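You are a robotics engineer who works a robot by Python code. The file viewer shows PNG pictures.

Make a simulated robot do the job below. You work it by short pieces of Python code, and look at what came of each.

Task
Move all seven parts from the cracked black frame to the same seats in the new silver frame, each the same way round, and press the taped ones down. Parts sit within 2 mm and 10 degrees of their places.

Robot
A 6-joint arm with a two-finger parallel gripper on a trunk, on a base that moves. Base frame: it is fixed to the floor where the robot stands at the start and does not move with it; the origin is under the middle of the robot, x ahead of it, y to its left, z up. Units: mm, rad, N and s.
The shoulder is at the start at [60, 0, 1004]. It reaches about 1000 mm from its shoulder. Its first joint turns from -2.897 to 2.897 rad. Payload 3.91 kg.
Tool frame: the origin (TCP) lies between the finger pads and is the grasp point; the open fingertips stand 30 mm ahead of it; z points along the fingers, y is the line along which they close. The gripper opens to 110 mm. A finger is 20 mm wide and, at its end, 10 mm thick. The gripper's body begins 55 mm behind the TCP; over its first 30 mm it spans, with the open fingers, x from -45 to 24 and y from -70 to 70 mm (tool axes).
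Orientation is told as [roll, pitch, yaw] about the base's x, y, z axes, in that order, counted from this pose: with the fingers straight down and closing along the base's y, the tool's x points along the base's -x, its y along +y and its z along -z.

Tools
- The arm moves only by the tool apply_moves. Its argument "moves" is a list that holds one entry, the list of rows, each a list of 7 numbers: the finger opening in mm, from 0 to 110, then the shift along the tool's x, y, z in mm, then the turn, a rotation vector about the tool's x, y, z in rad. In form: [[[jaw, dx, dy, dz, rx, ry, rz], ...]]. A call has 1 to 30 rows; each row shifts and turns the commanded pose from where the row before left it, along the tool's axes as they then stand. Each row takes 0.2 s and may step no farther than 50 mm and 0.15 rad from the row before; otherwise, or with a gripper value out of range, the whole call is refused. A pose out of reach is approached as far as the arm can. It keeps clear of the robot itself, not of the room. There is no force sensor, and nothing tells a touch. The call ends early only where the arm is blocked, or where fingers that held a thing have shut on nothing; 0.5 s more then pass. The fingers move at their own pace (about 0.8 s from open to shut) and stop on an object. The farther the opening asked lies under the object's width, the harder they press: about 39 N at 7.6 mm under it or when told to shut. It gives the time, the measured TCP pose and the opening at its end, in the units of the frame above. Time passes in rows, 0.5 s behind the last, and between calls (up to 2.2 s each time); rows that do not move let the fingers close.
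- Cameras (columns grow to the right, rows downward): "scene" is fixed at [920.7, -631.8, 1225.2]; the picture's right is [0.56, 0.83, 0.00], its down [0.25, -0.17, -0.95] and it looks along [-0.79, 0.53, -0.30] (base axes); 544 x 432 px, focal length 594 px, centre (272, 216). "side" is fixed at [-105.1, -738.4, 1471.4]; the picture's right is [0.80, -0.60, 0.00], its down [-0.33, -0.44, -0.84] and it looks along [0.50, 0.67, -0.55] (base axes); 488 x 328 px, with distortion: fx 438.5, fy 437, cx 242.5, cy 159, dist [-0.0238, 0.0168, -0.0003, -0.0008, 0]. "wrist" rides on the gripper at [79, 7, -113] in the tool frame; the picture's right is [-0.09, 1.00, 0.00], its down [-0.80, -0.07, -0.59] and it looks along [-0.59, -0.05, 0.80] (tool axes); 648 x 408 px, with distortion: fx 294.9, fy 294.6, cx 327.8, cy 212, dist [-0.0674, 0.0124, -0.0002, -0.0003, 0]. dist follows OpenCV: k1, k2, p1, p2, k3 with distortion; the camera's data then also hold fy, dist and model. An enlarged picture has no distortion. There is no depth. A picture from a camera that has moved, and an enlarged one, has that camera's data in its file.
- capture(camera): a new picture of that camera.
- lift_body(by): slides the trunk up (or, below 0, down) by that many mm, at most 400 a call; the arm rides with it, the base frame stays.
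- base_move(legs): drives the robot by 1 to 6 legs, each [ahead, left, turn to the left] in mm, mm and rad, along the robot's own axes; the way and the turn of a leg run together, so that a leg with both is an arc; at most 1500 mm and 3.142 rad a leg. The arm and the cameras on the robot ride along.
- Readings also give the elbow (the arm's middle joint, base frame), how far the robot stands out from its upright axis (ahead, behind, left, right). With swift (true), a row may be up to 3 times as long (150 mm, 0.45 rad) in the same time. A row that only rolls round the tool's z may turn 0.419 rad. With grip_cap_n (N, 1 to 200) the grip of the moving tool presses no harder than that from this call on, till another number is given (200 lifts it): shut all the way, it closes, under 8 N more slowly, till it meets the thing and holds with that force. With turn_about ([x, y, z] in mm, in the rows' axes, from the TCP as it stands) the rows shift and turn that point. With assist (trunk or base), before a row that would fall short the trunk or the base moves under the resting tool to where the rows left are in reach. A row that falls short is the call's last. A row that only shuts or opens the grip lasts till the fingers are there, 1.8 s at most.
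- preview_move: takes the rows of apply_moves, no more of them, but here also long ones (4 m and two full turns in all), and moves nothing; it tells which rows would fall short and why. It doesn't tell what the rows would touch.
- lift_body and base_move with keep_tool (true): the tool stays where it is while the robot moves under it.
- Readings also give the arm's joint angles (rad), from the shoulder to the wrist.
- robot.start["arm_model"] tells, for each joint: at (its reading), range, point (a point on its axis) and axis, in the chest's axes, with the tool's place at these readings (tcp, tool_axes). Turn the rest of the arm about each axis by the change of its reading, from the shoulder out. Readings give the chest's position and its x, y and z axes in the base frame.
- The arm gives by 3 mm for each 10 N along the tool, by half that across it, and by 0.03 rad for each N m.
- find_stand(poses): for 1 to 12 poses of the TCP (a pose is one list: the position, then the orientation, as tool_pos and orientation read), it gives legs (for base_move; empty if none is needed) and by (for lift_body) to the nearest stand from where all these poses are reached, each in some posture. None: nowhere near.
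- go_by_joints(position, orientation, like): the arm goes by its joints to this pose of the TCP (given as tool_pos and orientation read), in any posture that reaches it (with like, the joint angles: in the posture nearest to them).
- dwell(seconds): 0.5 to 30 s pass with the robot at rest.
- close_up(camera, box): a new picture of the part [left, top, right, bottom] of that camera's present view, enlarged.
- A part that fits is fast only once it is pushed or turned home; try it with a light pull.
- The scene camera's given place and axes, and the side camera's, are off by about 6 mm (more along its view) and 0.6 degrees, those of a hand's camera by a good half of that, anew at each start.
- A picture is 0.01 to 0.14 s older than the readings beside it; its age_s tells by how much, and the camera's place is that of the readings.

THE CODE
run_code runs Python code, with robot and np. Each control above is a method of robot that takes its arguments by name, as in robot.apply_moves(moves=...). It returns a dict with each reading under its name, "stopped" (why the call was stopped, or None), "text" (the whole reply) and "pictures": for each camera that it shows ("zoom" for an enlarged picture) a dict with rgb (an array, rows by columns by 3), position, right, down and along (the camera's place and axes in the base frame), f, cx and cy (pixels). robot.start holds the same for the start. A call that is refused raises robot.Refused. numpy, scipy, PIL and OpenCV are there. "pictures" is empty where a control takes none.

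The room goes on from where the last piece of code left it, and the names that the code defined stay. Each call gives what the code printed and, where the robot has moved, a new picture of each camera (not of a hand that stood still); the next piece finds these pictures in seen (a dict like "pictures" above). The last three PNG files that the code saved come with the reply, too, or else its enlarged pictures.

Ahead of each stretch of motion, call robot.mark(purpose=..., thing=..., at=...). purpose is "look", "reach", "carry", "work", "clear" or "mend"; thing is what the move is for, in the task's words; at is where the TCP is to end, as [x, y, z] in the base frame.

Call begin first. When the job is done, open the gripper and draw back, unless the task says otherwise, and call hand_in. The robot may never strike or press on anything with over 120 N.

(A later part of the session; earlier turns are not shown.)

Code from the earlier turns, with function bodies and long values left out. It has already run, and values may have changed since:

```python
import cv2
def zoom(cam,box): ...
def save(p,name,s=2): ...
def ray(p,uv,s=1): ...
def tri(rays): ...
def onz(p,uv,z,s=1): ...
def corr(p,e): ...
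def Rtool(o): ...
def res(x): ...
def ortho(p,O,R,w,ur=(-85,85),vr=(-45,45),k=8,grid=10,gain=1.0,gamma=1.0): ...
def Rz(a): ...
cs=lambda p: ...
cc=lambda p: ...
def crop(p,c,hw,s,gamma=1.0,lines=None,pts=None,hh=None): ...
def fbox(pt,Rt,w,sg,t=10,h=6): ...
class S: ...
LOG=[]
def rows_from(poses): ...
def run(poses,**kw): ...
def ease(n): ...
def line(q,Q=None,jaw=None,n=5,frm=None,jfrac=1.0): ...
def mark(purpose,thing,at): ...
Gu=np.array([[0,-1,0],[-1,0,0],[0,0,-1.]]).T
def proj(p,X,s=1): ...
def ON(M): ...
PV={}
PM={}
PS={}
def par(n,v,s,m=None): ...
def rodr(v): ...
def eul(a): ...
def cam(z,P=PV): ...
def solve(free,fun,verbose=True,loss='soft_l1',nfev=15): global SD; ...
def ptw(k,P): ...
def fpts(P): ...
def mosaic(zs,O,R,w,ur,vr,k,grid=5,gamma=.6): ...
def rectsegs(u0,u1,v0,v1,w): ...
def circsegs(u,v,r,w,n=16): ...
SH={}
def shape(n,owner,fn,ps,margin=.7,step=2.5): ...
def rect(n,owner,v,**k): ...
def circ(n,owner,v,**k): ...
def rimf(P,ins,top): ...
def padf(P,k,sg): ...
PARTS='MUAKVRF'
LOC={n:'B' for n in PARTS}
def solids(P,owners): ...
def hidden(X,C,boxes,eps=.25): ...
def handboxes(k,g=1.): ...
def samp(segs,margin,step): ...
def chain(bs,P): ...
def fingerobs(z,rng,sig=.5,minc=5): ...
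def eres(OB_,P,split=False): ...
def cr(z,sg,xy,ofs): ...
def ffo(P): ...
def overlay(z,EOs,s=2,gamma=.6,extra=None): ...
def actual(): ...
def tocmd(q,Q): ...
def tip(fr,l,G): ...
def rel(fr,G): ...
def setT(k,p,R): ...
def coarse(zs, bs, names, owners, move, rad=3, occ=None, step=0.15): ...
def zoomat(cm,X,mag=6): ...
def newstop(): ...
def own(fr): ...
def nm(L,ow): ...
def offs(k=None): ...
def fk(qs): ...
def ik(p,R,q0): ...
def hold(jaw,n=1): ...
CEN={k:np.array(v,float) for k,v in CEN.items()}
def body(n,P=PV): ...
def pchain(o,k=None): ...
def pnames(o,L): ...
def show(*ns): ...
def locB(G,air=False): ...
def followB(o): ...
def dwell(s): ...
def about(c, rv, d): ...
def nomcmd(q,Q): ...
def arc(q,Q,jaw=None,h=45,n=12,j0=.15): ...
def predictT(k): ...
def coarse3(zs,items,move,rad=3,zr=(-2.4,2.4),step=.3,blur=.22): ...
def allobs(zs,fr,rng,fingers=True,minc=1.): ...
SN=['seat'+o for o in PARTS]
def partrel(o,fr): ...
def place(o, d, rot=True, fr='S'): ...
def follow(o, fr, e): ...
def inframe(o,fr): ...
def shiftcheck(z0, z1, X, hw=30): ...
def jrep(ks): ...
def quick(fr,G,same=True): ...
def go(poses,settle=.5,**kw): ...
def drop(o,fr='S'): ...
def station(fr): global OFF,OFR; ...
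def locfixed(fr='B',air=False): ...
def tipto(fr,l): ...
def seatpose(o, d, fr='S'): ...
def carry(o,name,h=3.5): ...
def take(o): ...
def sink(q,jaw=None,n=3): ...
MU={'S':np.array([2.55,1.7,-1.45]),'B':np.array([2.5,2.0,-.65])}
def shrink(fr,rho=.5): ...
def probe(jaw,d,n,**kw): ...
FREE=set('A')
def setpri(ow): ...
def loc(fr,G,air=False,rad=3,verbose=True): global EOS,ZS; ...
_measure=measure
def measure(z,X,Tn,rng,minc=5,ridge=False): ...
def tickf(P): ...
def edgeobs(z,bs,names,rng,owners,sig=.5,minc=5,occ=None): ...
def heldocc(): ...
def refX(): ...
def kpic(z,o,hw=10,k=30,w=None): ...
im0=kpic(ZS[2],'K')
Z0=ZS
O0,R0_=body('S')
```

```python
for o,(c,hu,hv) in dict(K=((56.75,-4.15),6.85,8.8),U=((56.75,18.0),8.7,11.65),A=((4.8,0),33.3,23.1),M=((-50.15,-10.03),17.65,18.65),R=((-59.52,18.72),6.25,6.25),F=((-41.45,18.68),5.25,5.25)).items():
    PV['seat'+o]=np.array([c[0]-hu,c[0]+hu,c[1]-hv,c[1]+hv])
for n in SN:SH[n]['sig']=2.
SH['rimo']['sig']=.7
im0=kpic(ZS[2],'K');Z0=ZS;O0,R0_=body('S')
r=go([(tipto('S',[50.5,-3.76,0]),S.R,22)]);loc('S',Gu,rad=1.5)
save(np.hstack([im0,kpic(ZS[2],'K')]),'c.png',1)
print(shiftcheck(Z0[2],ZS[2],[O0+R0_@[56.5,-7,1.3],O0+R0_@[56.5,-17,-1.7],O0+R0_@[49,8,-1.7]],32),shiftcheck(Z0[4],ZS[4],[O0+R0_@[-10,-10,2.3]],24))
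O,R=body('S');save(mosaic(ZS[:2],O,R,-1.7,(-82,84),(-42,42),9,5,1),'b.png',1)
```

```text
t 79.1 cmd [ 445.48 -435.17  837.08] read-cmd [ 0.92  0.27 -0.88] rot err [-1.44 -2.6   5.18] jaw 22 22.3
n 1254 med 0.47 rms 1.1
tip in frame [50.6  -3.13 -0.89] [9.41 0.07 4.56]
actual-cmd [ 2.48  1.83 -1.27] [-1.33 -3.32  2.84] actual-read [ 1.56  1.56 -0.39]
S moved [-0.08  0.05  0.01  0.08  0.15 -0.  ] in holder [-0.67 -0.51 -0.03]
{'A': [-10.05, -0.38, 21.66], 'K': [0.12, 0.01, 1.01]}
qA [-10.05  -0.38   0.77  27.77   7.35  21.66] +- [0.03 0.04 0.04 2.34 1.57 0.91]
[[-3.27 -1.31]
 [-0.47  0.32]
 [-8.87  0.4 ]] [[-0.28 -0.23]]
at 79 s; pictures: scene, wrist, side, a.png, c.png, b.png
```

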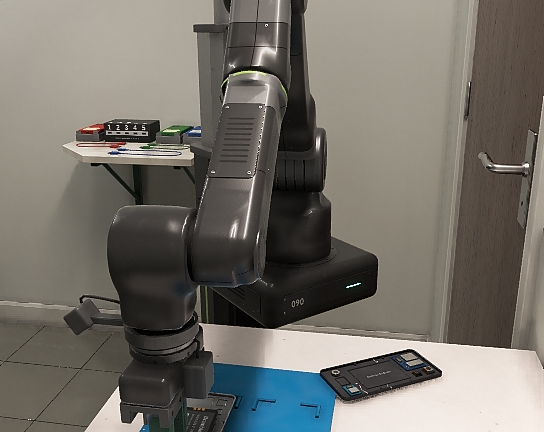

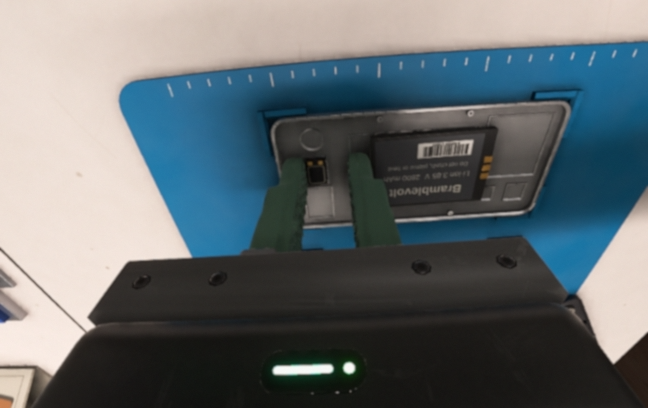

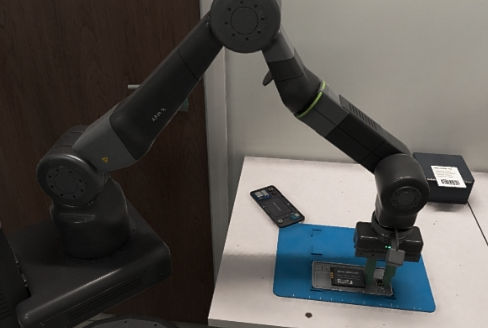

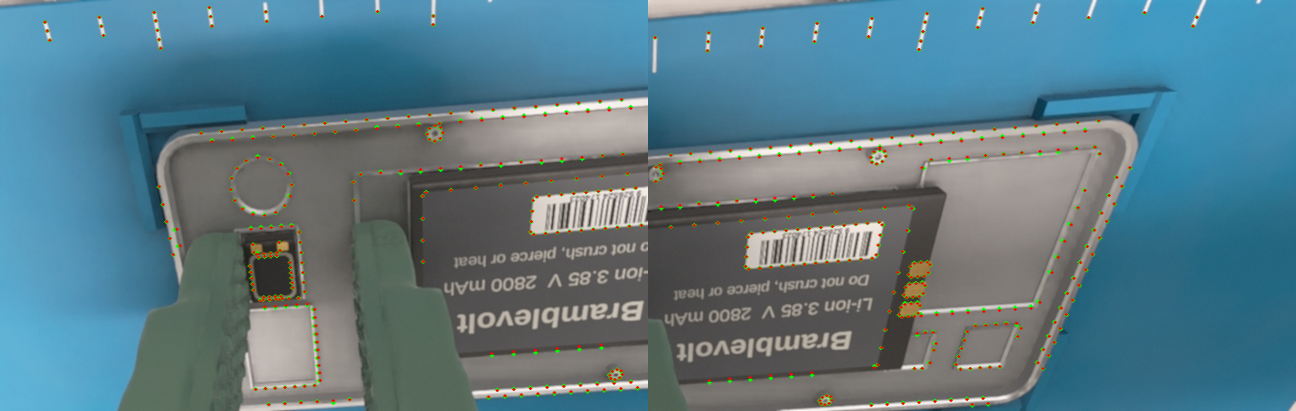

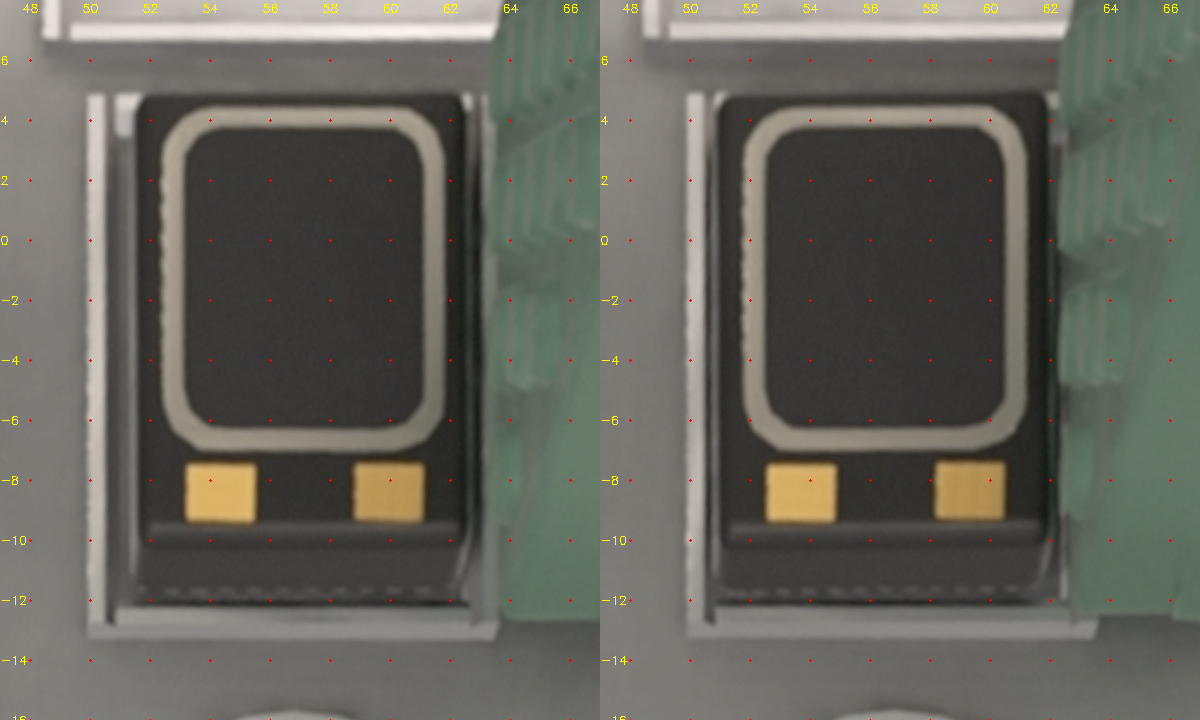

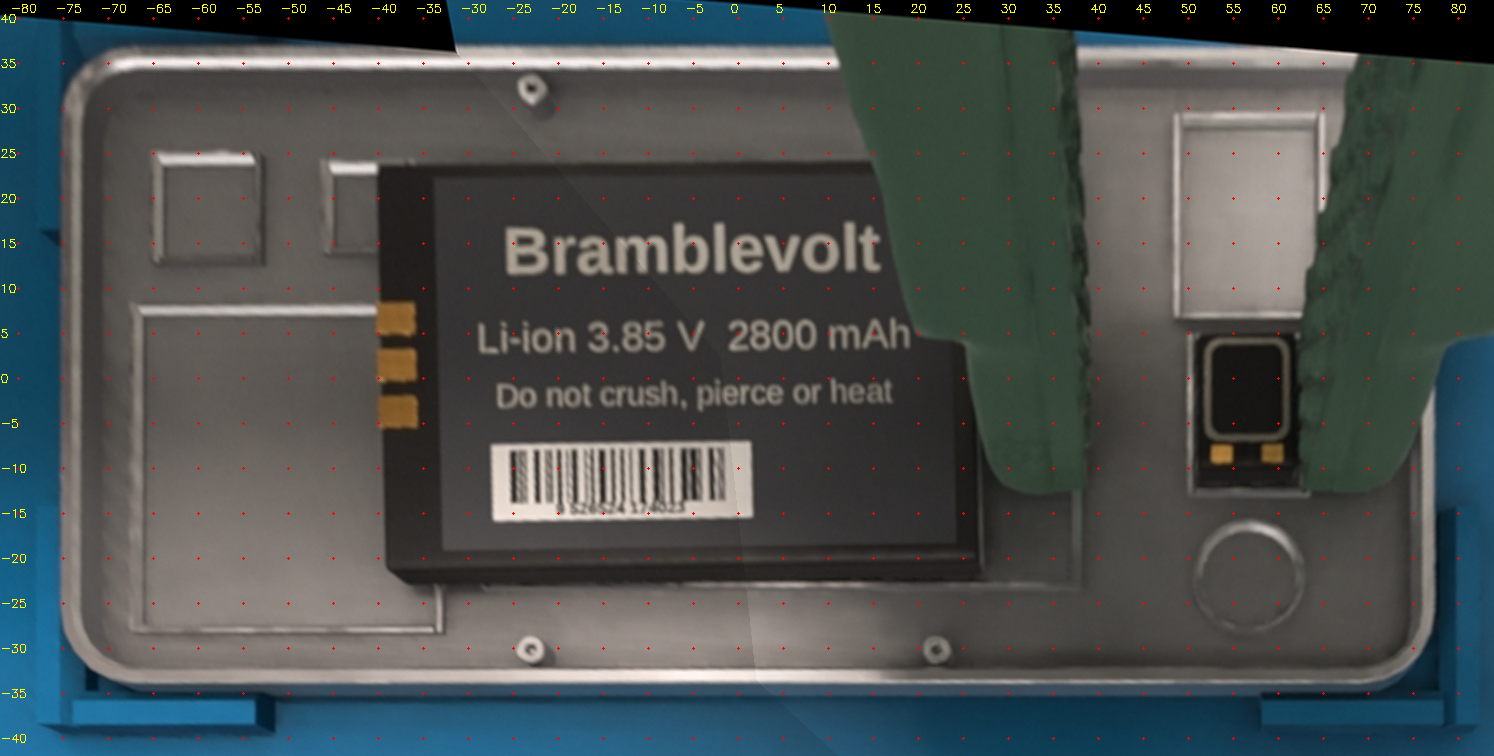

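```python
im0=kpic(ZS[2],'K');PV['qK'][0]=-.25
r=go(line(tipto('S',[51.8,-3.5,3.5]),None,22,n=3));loc('S',Gu,rad=1.8)
save(np.hstack([im0,kpic(ZS[2],'K')]),'c.png',1)
```

```text
t 80.5 cmd [ 446.07 -436.28  841.47] read-cmd [ 1.23 -0.12  0.93] rot err [-1.44 -2.6   5.18] jaw 22 22.2
n 1357 med 0.48 rms 1.06
tip in frame [52.05 -3.36  4.18] [8.86 0.44 4.81]
actual-cmd [ 2.85  1.67 -0.59] [-1.32 -2.6   3.02] actual-read [ 1.62  1.79 -1.51]
S moved [ 0.08 -0.09  0.01  0.05  0.15 -0.06] in holder [-0.55 -0.52 -0.02]
{'A': [-10.05, -0.4, 22.29], 'K': [-0.4, -0.1, 1.5]}
qA [-10.05  -0.4    0.81  28.96   6.81  22.29] +- [0.03 0.04 0.04 2.29 1.53 0.89]
at 81 s; pictures: scene, wrist, side, a.png, b.png, c.png
```

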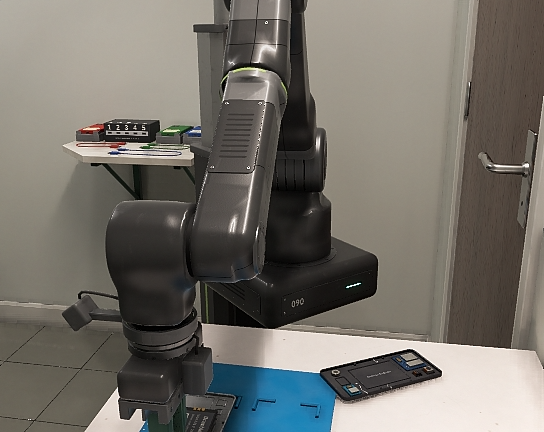

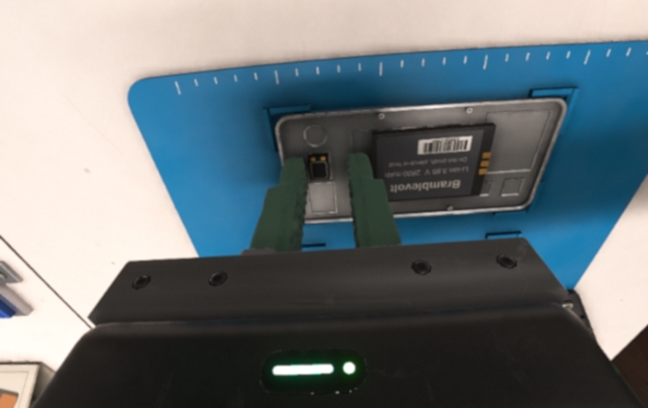

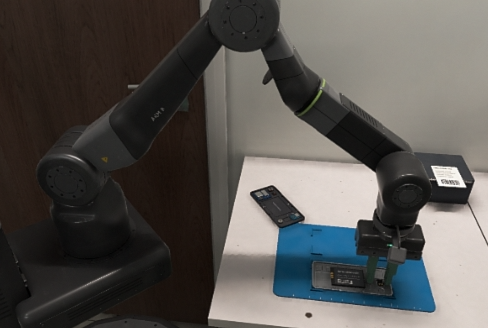

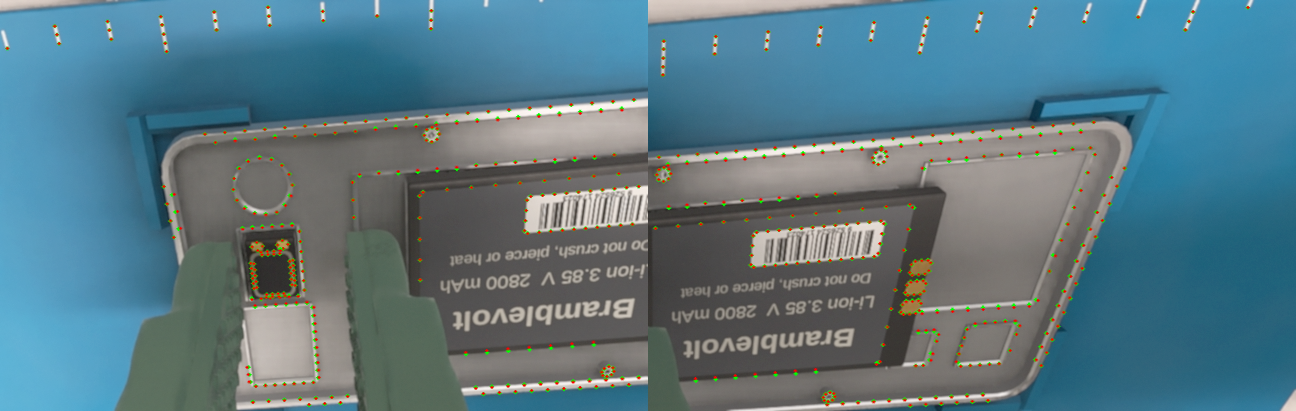

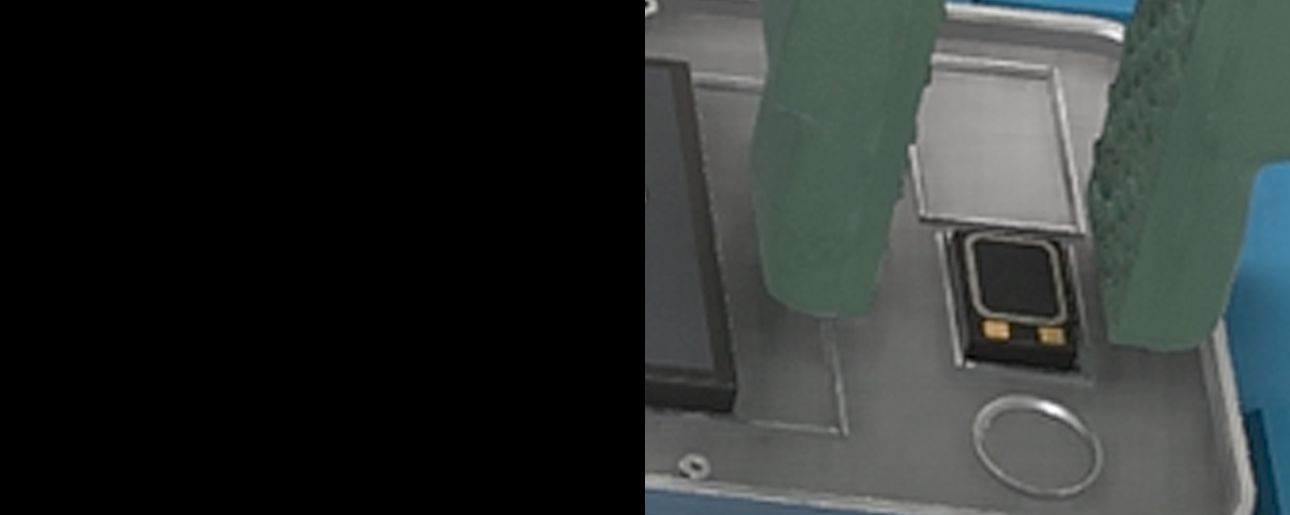

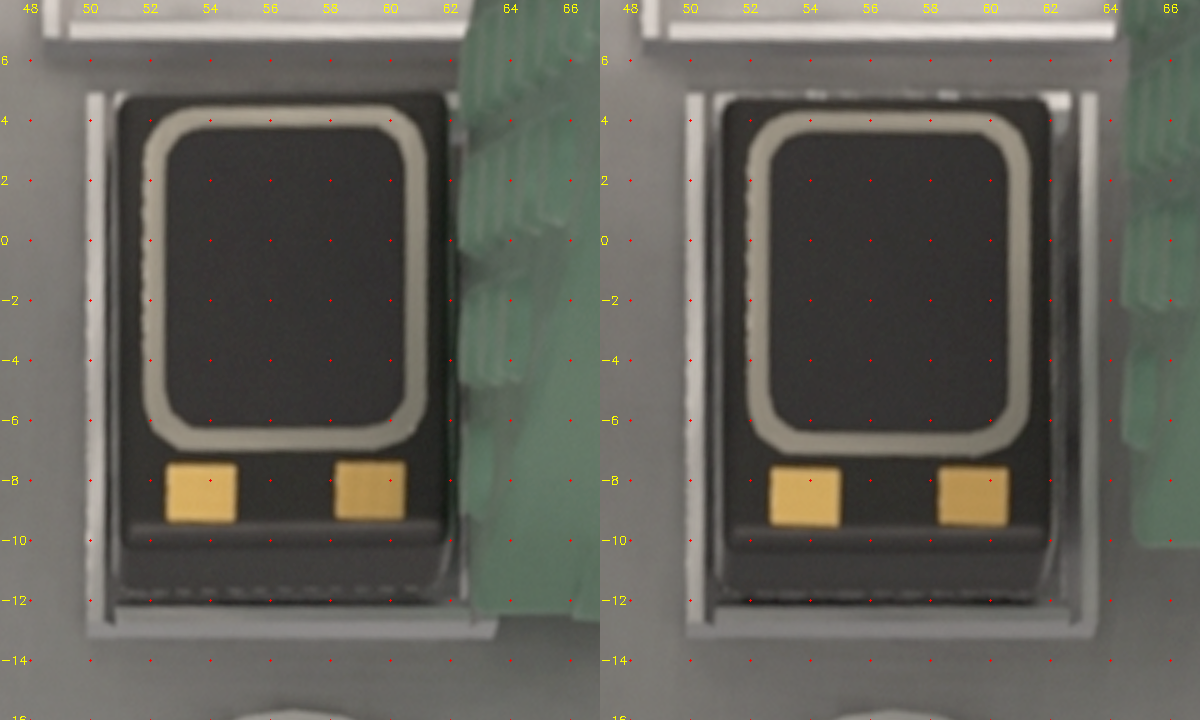

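```python
im0=kpic(ZS[2],'K')
q0=tipto('S',[56.6,-4.2,4])+shrink('S',.3);q=q0+[0,0,-2.7-4.3];mark('work','speaker',q)
ps=line(q0,None,2,n=5);ps+=line(q,None,2,n=5,frm=ps[-1])
r=go(ps,settle=1.5);loc('S',Gu,rad=2.4)
r=go(line(q0+[0,0,3],None,2,n=4)+[(q0+[0,0,3],S.R,14.)]);loc('S',Gu,rad=2.4)
save(np.hstack([im0,kpic(ZS[2],'K')]),'c.png',1)
```

```text
t 84.6 cmd [ 448.91 -440.11  834.9 ] read-cmd [ 0.59 -0.09  4.  ] rot err [ 1.39 -2.59  5.2 ] jaw 2 0.0
n 1140 med 0.56 rms 1.11
tip in frame [56.09 -4.44  1.21] [9.51 0.75 5.57]
actual-cmd [2.08 1.76 3.01] [-0.65 -2.85  3.41] actual-read [ 1.48  1.85 -0.99]
S moved [-0.01 -0.09 -0.01 -0.   -0.01 -0.37] in holder [-0.49 -0.58 -0.03]
{'A': [-10.05, -0.21, 23.29], 'K': [-0.4, -0.1, 1.5]}
qA [-10.05  -0.21   0.74  39.53   5.18  23.29] +- [0.03 0.04 0.05 1.95 1.58 1.04]
t 86.6 cmd [ 448.91 -440.11  844.9 ] read-cmd [ 1.29  1.11 -1.3 ] rot err [-0.04  0.23  4.21] jaw 14.0 14.1
n 1337 med 0.52 rms 1.08
tip in frame [56.44 -4.04  5.88] [7.45 4.75 4.58]
actual-cmd [ 2.78  1.82 -2.32] [0.8  1.51 3.05] actual-read [ 1.49  0.71 -1.02]
S moved [0.03 0.05 0.   0.02 0.11 0.61] in holder [-0.5  -0.53 -0.02]
{'A': [-10.01, -0.33, 23.66], 'K': [-0.39, -0.12, 2.04]}
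qA [-10.01  -0.33   0.86  36.19   6.36  23.66] +- [0.03 0.03 0.05 2.   1.52 0.97]
at 87 s; pictures: scene, wrist, side, a.png, b.png, c.png
```

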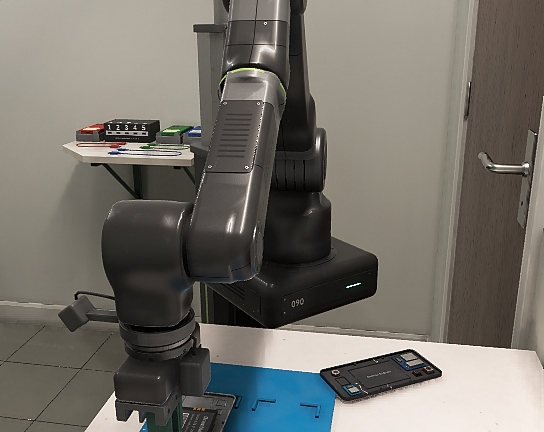

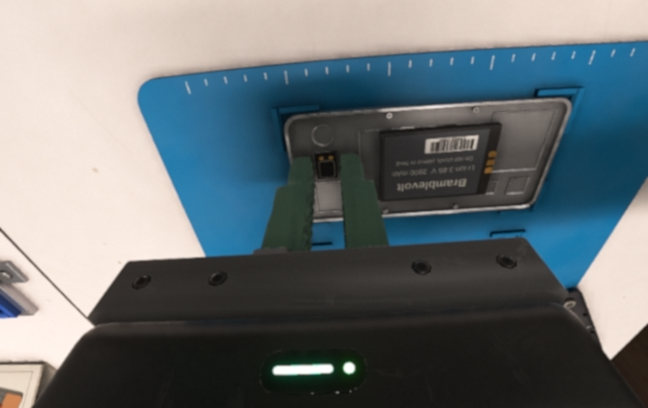

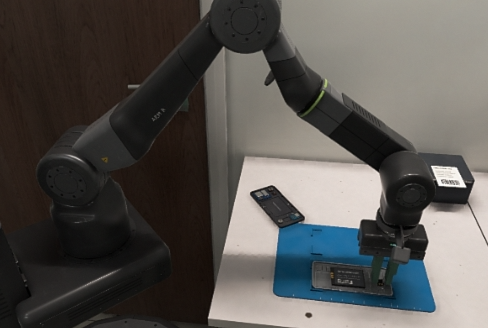

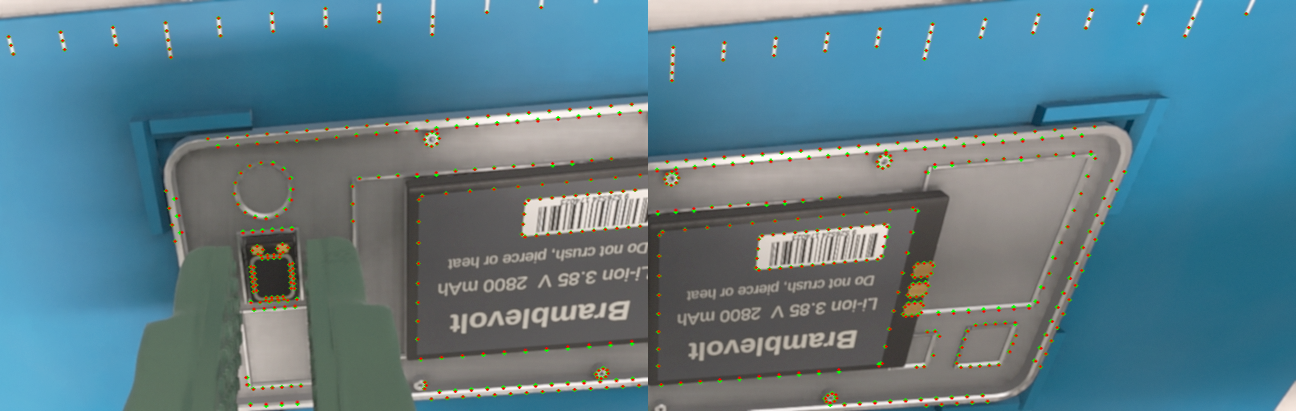

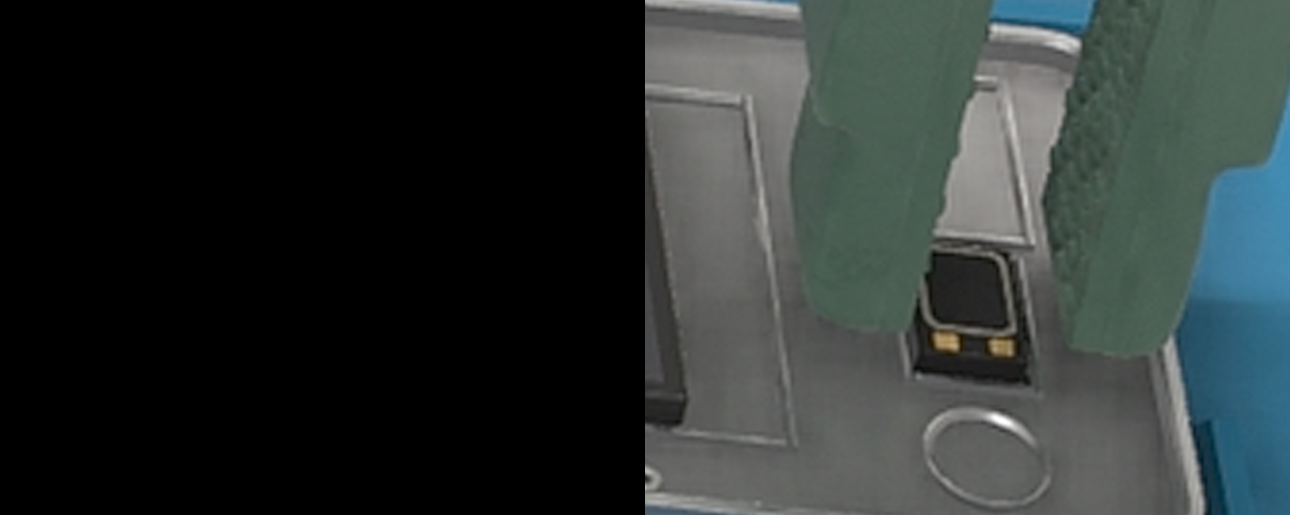

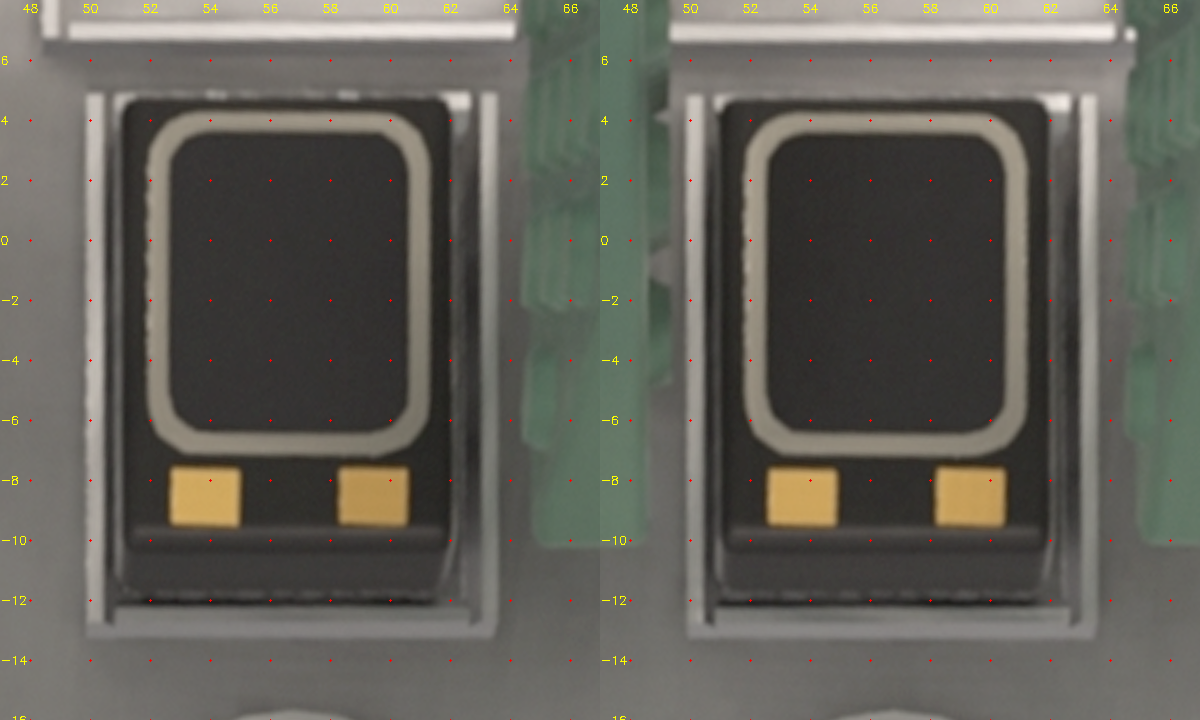

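```python
MU['S']=np.array([2.45,1.8,-1.3])
mark('mend','speaker',tip('S',[56.35,-4.2,-.6],Gu)[0])
r=go(sink(tipto('S',[56.35,-4.2,-.5])+shrink('S',.3),14.,4));loc('S',Gu,rad=2.1)
```

```text
t 88.1 cmd [ 448.97 -440.15  837.8 ] read-cmd [ 2.03 -0.05 -1.6 ] rot err [1.37 0.24 2.22] jaw 14.0 14.1
n 1285 med 0.56 rms 1.09
tip in frame [55.74 -3.78 -0.93] [7.46 5.24 4.44]
actual-cmd [ 2.44  2.53 -2.04] [1.21 1.92 2.98] actual-read [ 0.41  2.58 -0.44]
S moved [ 0.   -0.    0.   -0.    0.08  0.06] in holder [-0.5  -0.53 -0.02]
{'A': [-9.99, -0.26, 20.86], 'K': [-0.38, -0.14, 1.12]}
qA [-9.99 -0.26  0.83 40.23  2.73 20.86] +- [0.03 0.03 0.04 1.86 1.61 1.06]
at 88 s; pictures: scene, wrist, side, a.png, b.png, c.png
```

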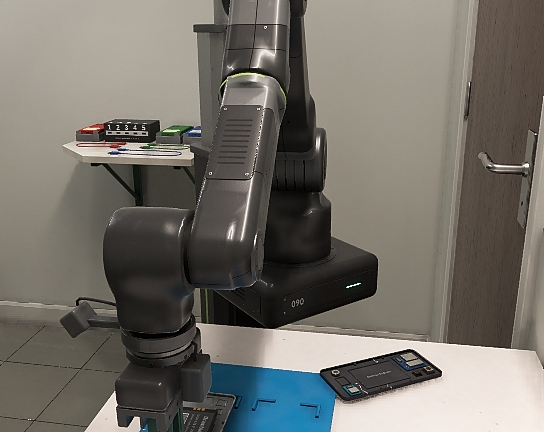

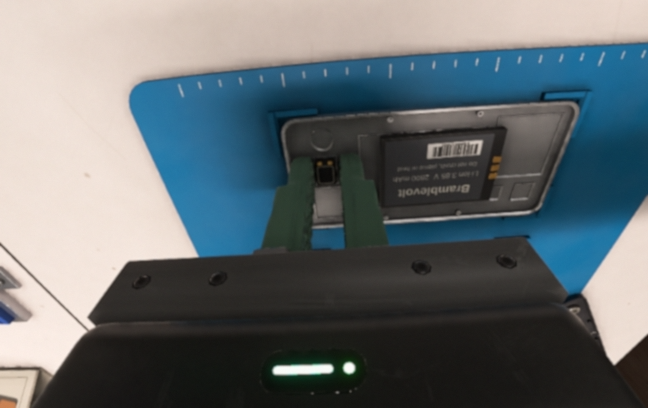

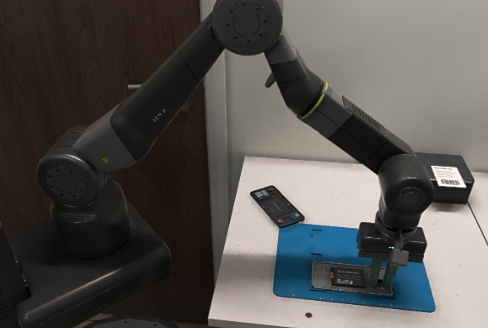

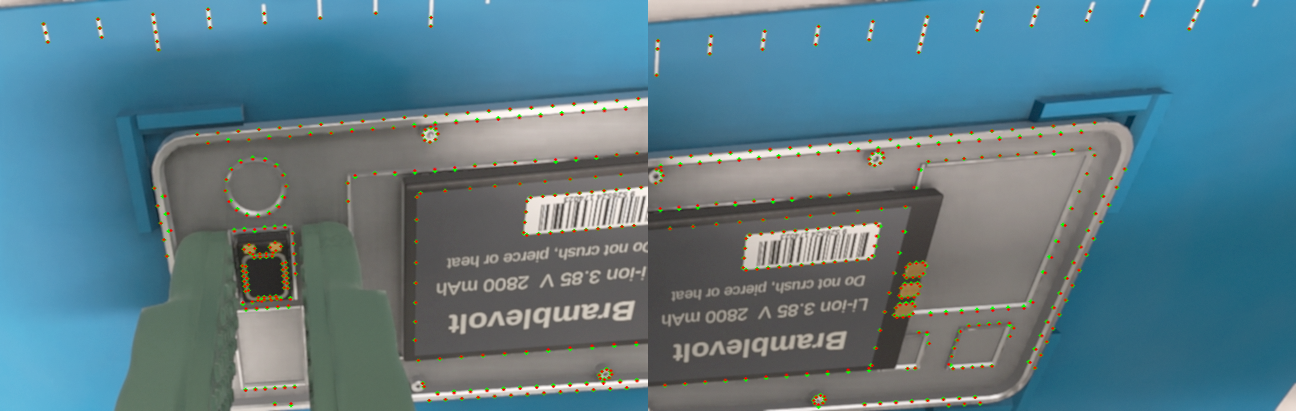

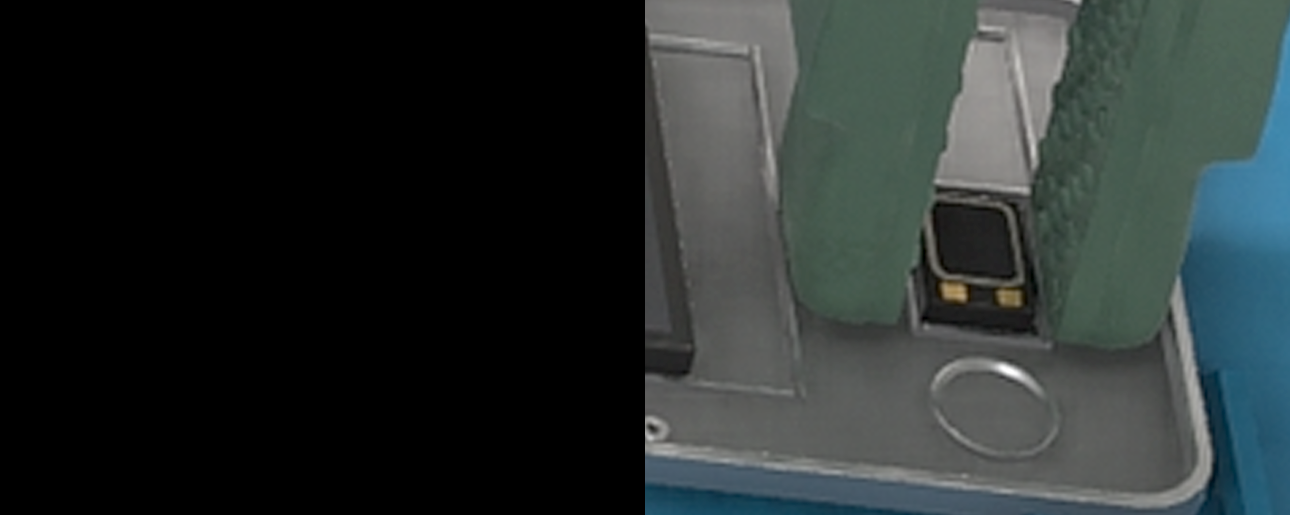

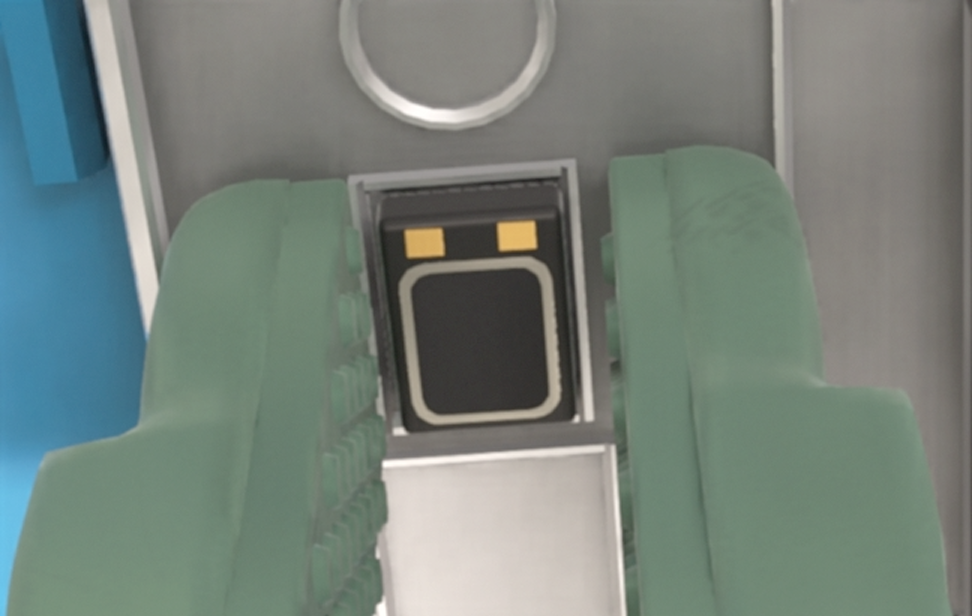

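```python
q=tipto('S',[56.4,-4.0,-.45])+shrink('S',.7)
r=go([(q,S.R,14.),(q,S.R,8.7)]);loc('S',Gu,rad=1.8)
```

```text
t 89.5 cmd [ 449.28 -440.55  838.06] read-cmd [ 1.82  0.55 -0.26] rot err [4.19 1.66 2.24] jaw 8.7 10.4
n 1262 med 0.54 rms 1.06
tip in frame [56.47 -4.03  0.2 ] [8.36 5.88 4.31]
actual-cmd [ 2.98  1.65 -1.17] [2.37 1.79 2.63] actual-read [ 1.15  1.1  -0.91]
S moved [ 0.52 -0.55  0.    0.    0.09 -0.22] in holder [ 0.25 -0.55 -0.02]
{'A': [-10.37, -0.23, 24.07], 'K': [-0.36, -0.1, 2.54]}
qA [-10.37  -0.23   0.85  39.55   4.89  24.07] +- [0.03 0.03 0.04 1.91 1.63 1.06]
at 90 s; pictures: scene, wrist, side, a.png, b.png, c.png
```

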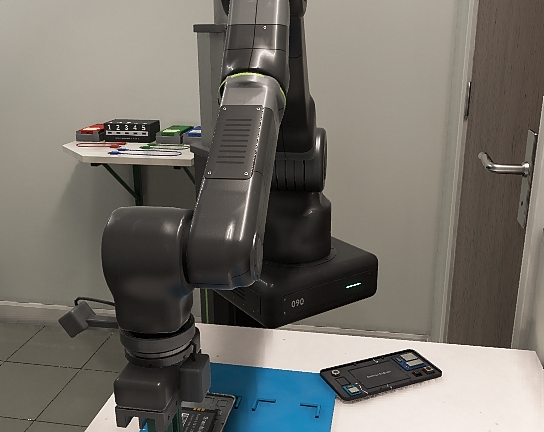

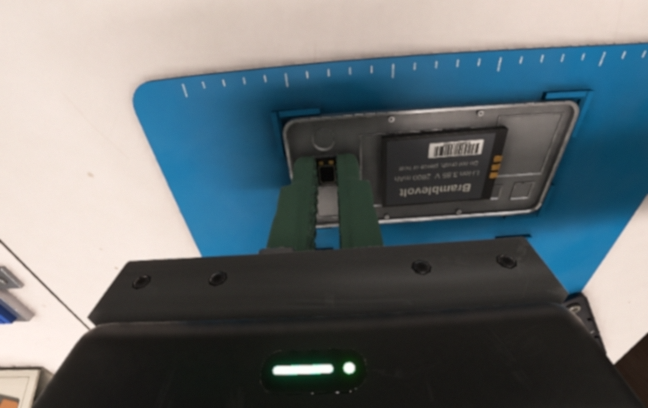

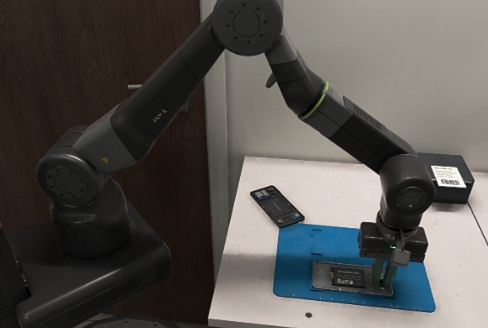

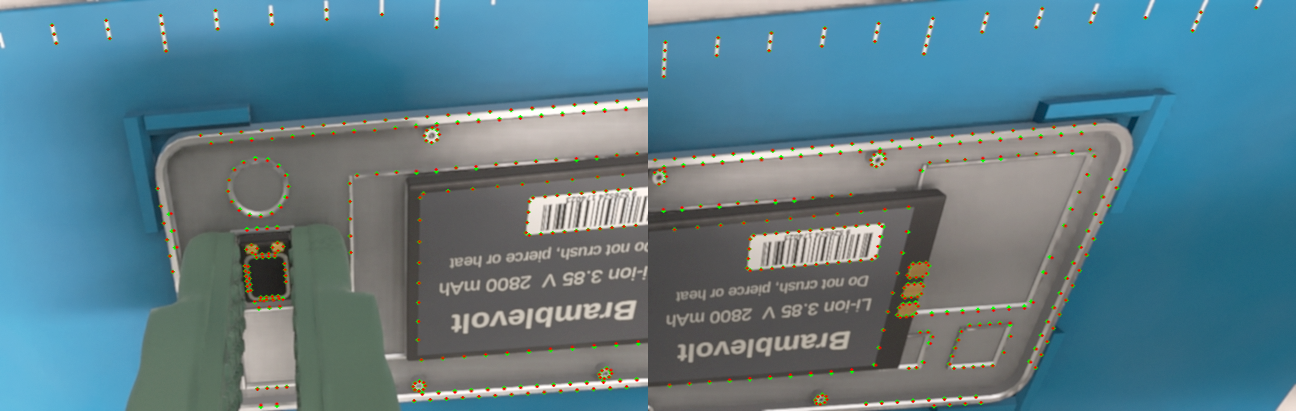

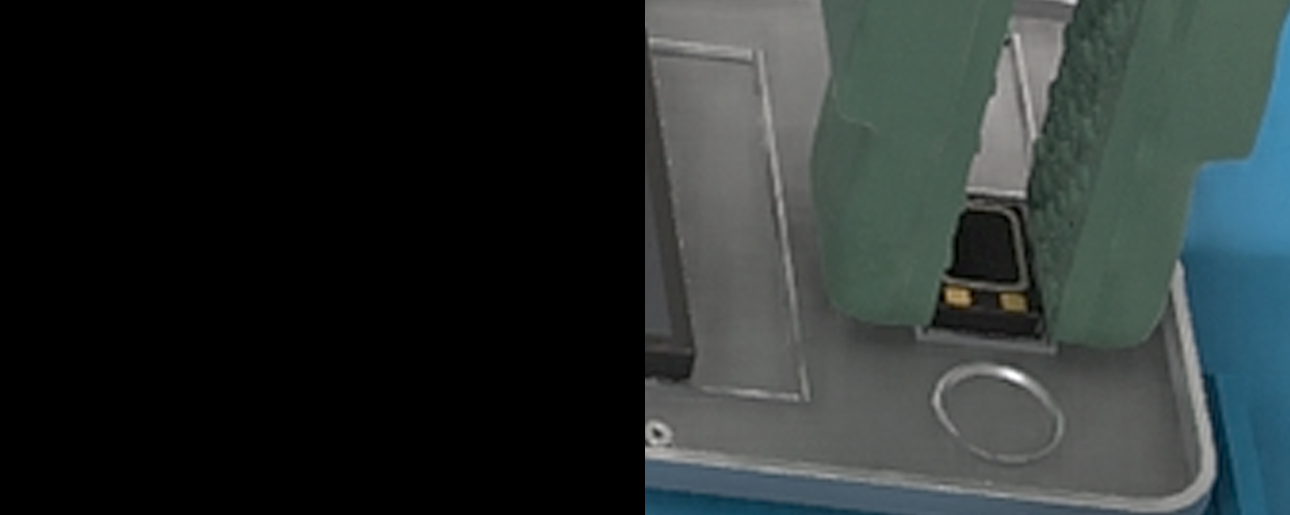

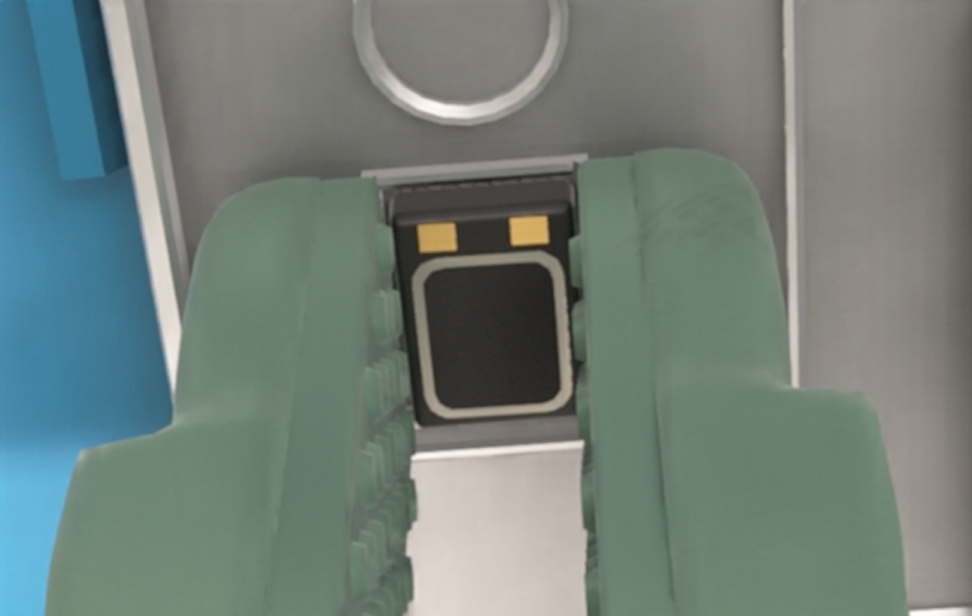

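```python
im0=kpic(ZS[2],'K')
q=S.p+[0,0,-1.0];mark('clear','speaker',q)
r=go([(q,S.R,8.7),(q,S.R,14.3)]);loc('S',Gu,rad=1.8);refX()
save(np.hstack([im0,kpic(ZS[2],'K')]),'c.png',1)
```

```text
t 90.8 cmd [ 449.28 -440.55  837.06] read-cmd [ 0.72  0.15 -0.76] rot err [4.18 4.49 3.26] jaw 14.3 14.2
n 1292 med 0.56 rms 1.08
tip in frame [55.92 -4.46 -0.93] [7.81 8.24 4.23]
actual-cmd [ 2.14  1.93 -1.3 ] [3.72 3.9  2.83] actual-read [ 1.41  1.77 -0.54]
S moved [-0.22  0.22  0.    0.02  0.09  0.27] in holder [-0.06 -0.55 -0.01]
{'A': [-10.35, -0.21, 23.46], 'K': [-0.38, -0.13, 1.15]}
qA [-10.35  -0.21   0.84  39.3    5.58  23.46] +- [0.03 0.03 0.05 1.84 1.62 1.08]
n 30 med 0.1 rms 0.14
n 74 med 0.11 rms 0.24
mat moved [ 0.11  0.02 -0.  ] -0.05428050193090339
at 91 s; pictures: scene, wrist, side, a.png, b.png, c.png
```

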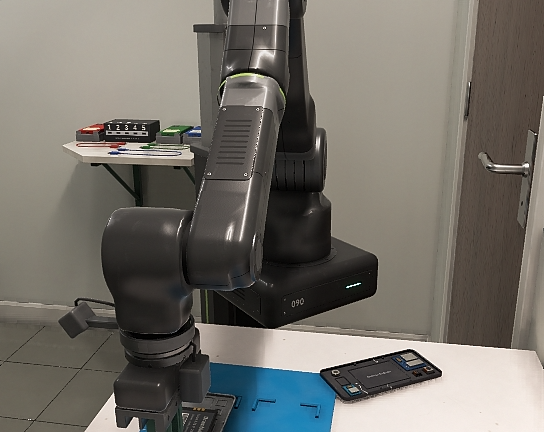

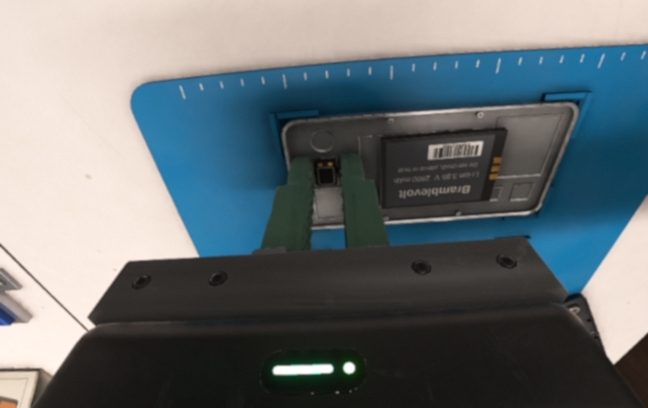

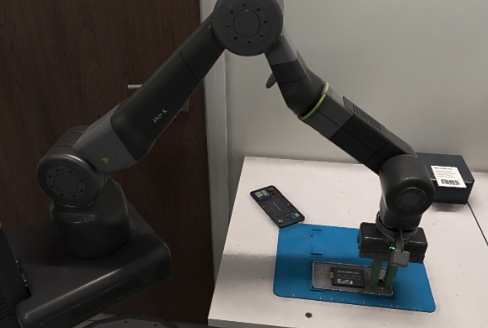

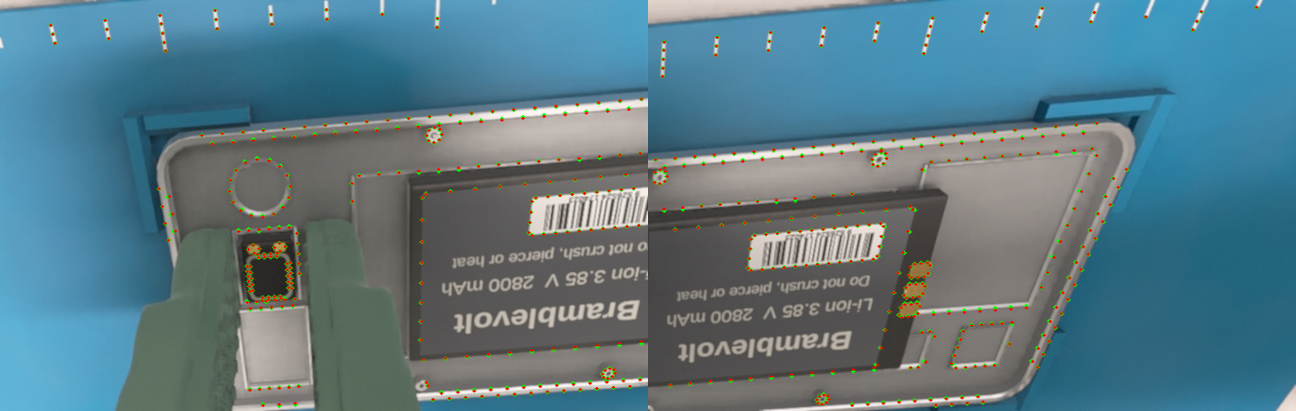

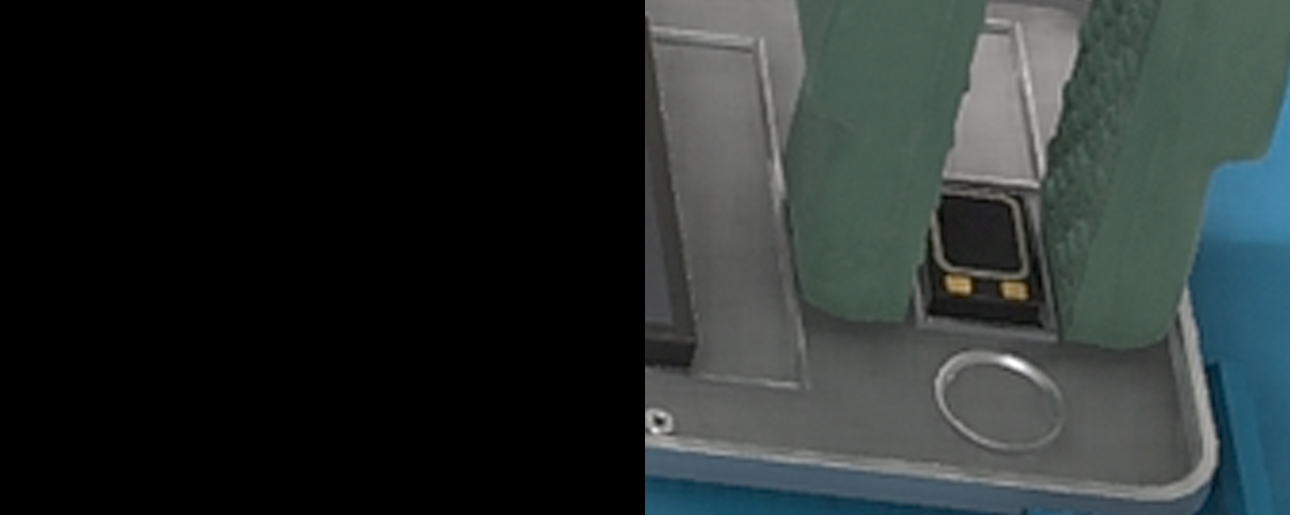

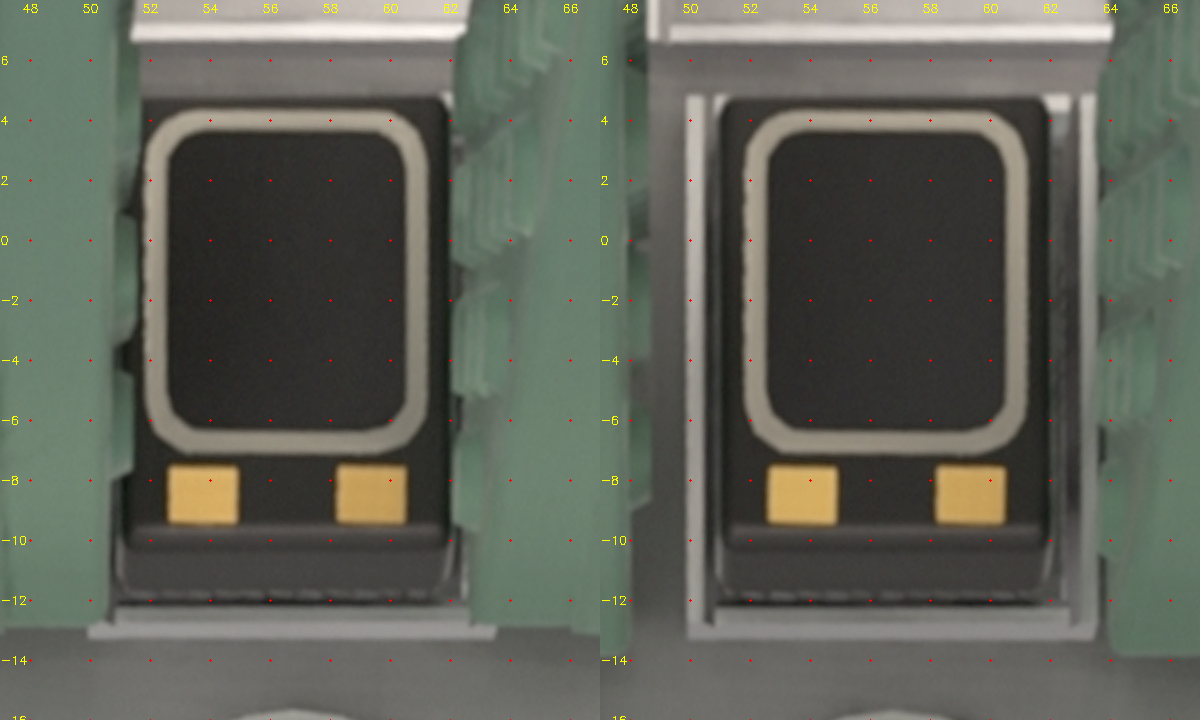

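```python
OFFS={'B':(np.array([2.5,2.0,-.65]),np.array([.003,.0015,0.])),'S':(np.array([2.45,1.8,-1.3]),np.array([.0015,.002,.002]))}
def reach(name,l,G,jaw,h=4.5,fr='B',hh=40):
    station(fr);mark('reach',name,tip(fr,l,G)[0]);q,Q=nomcmd(*tip(fr,np.array(l,float)+[0,0,h],G));ps=arc(q,Q,jaw,h=hh)
    t=robot.preview_move(moves=[rows_from(ps)])['text']
    if 'every row is in reach' not in t: raise RuntimeError(t)
    return go(ps)
th=np.radians(16);GV=rodr([th,0,0])@Gu;LV=np.array([56.78,-24.7+10*np.cos(th),-1.1+10*np.sin(th)])
locfixed()
reach('vibration motor',LV,GV,14.3);loc('B',GV)
```

```text
n 1307 med 0.42 rms 0.94
B moved [ 0.17 -0.26  0.03  0.15 -0.32  3.94] {'M': [-0.16, 0.11, 3.65], 'U': [0.08, 0.07, -1.2], 'V': [-0.02, -0.0, 3.63], 'R': [0.63, 0.51, -12.84], 'F': [-0.05, 0.29, -4.02]}
t 94.9 cmd [ 411.95 -188.95  842.51] read-cmd [-0.95 -0.25 -1.51] rot err [-0.2   3.22  1.8 ] jaw 14.3 14.2
n 1447 med 0.44 rms 1.05
tip in frame [ 57.82 -16.44   4.73] [-1.19 -5.06 -1.77]
actual-cmd [ 1.11  1.27 -2.04] [-1.46  3.66 -1.22] actual-read [ 2.06  1.52 -0.53]
B moved [ 0.03 -0.03  0.01 -0.21  0.29  0.58]  
{'M': [-0.16, 0.12, 1.54], 'U': [0.04, -0.09, -2.6], 'V': [-0.08, 0.03, 8.93], 'R': [0.64, 0.49, -12.98], 'F': [-0.05, 0.3, -4.65]}
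at 95 s; pictures: scene, wrist, side, a.png, b.png, c.png
```

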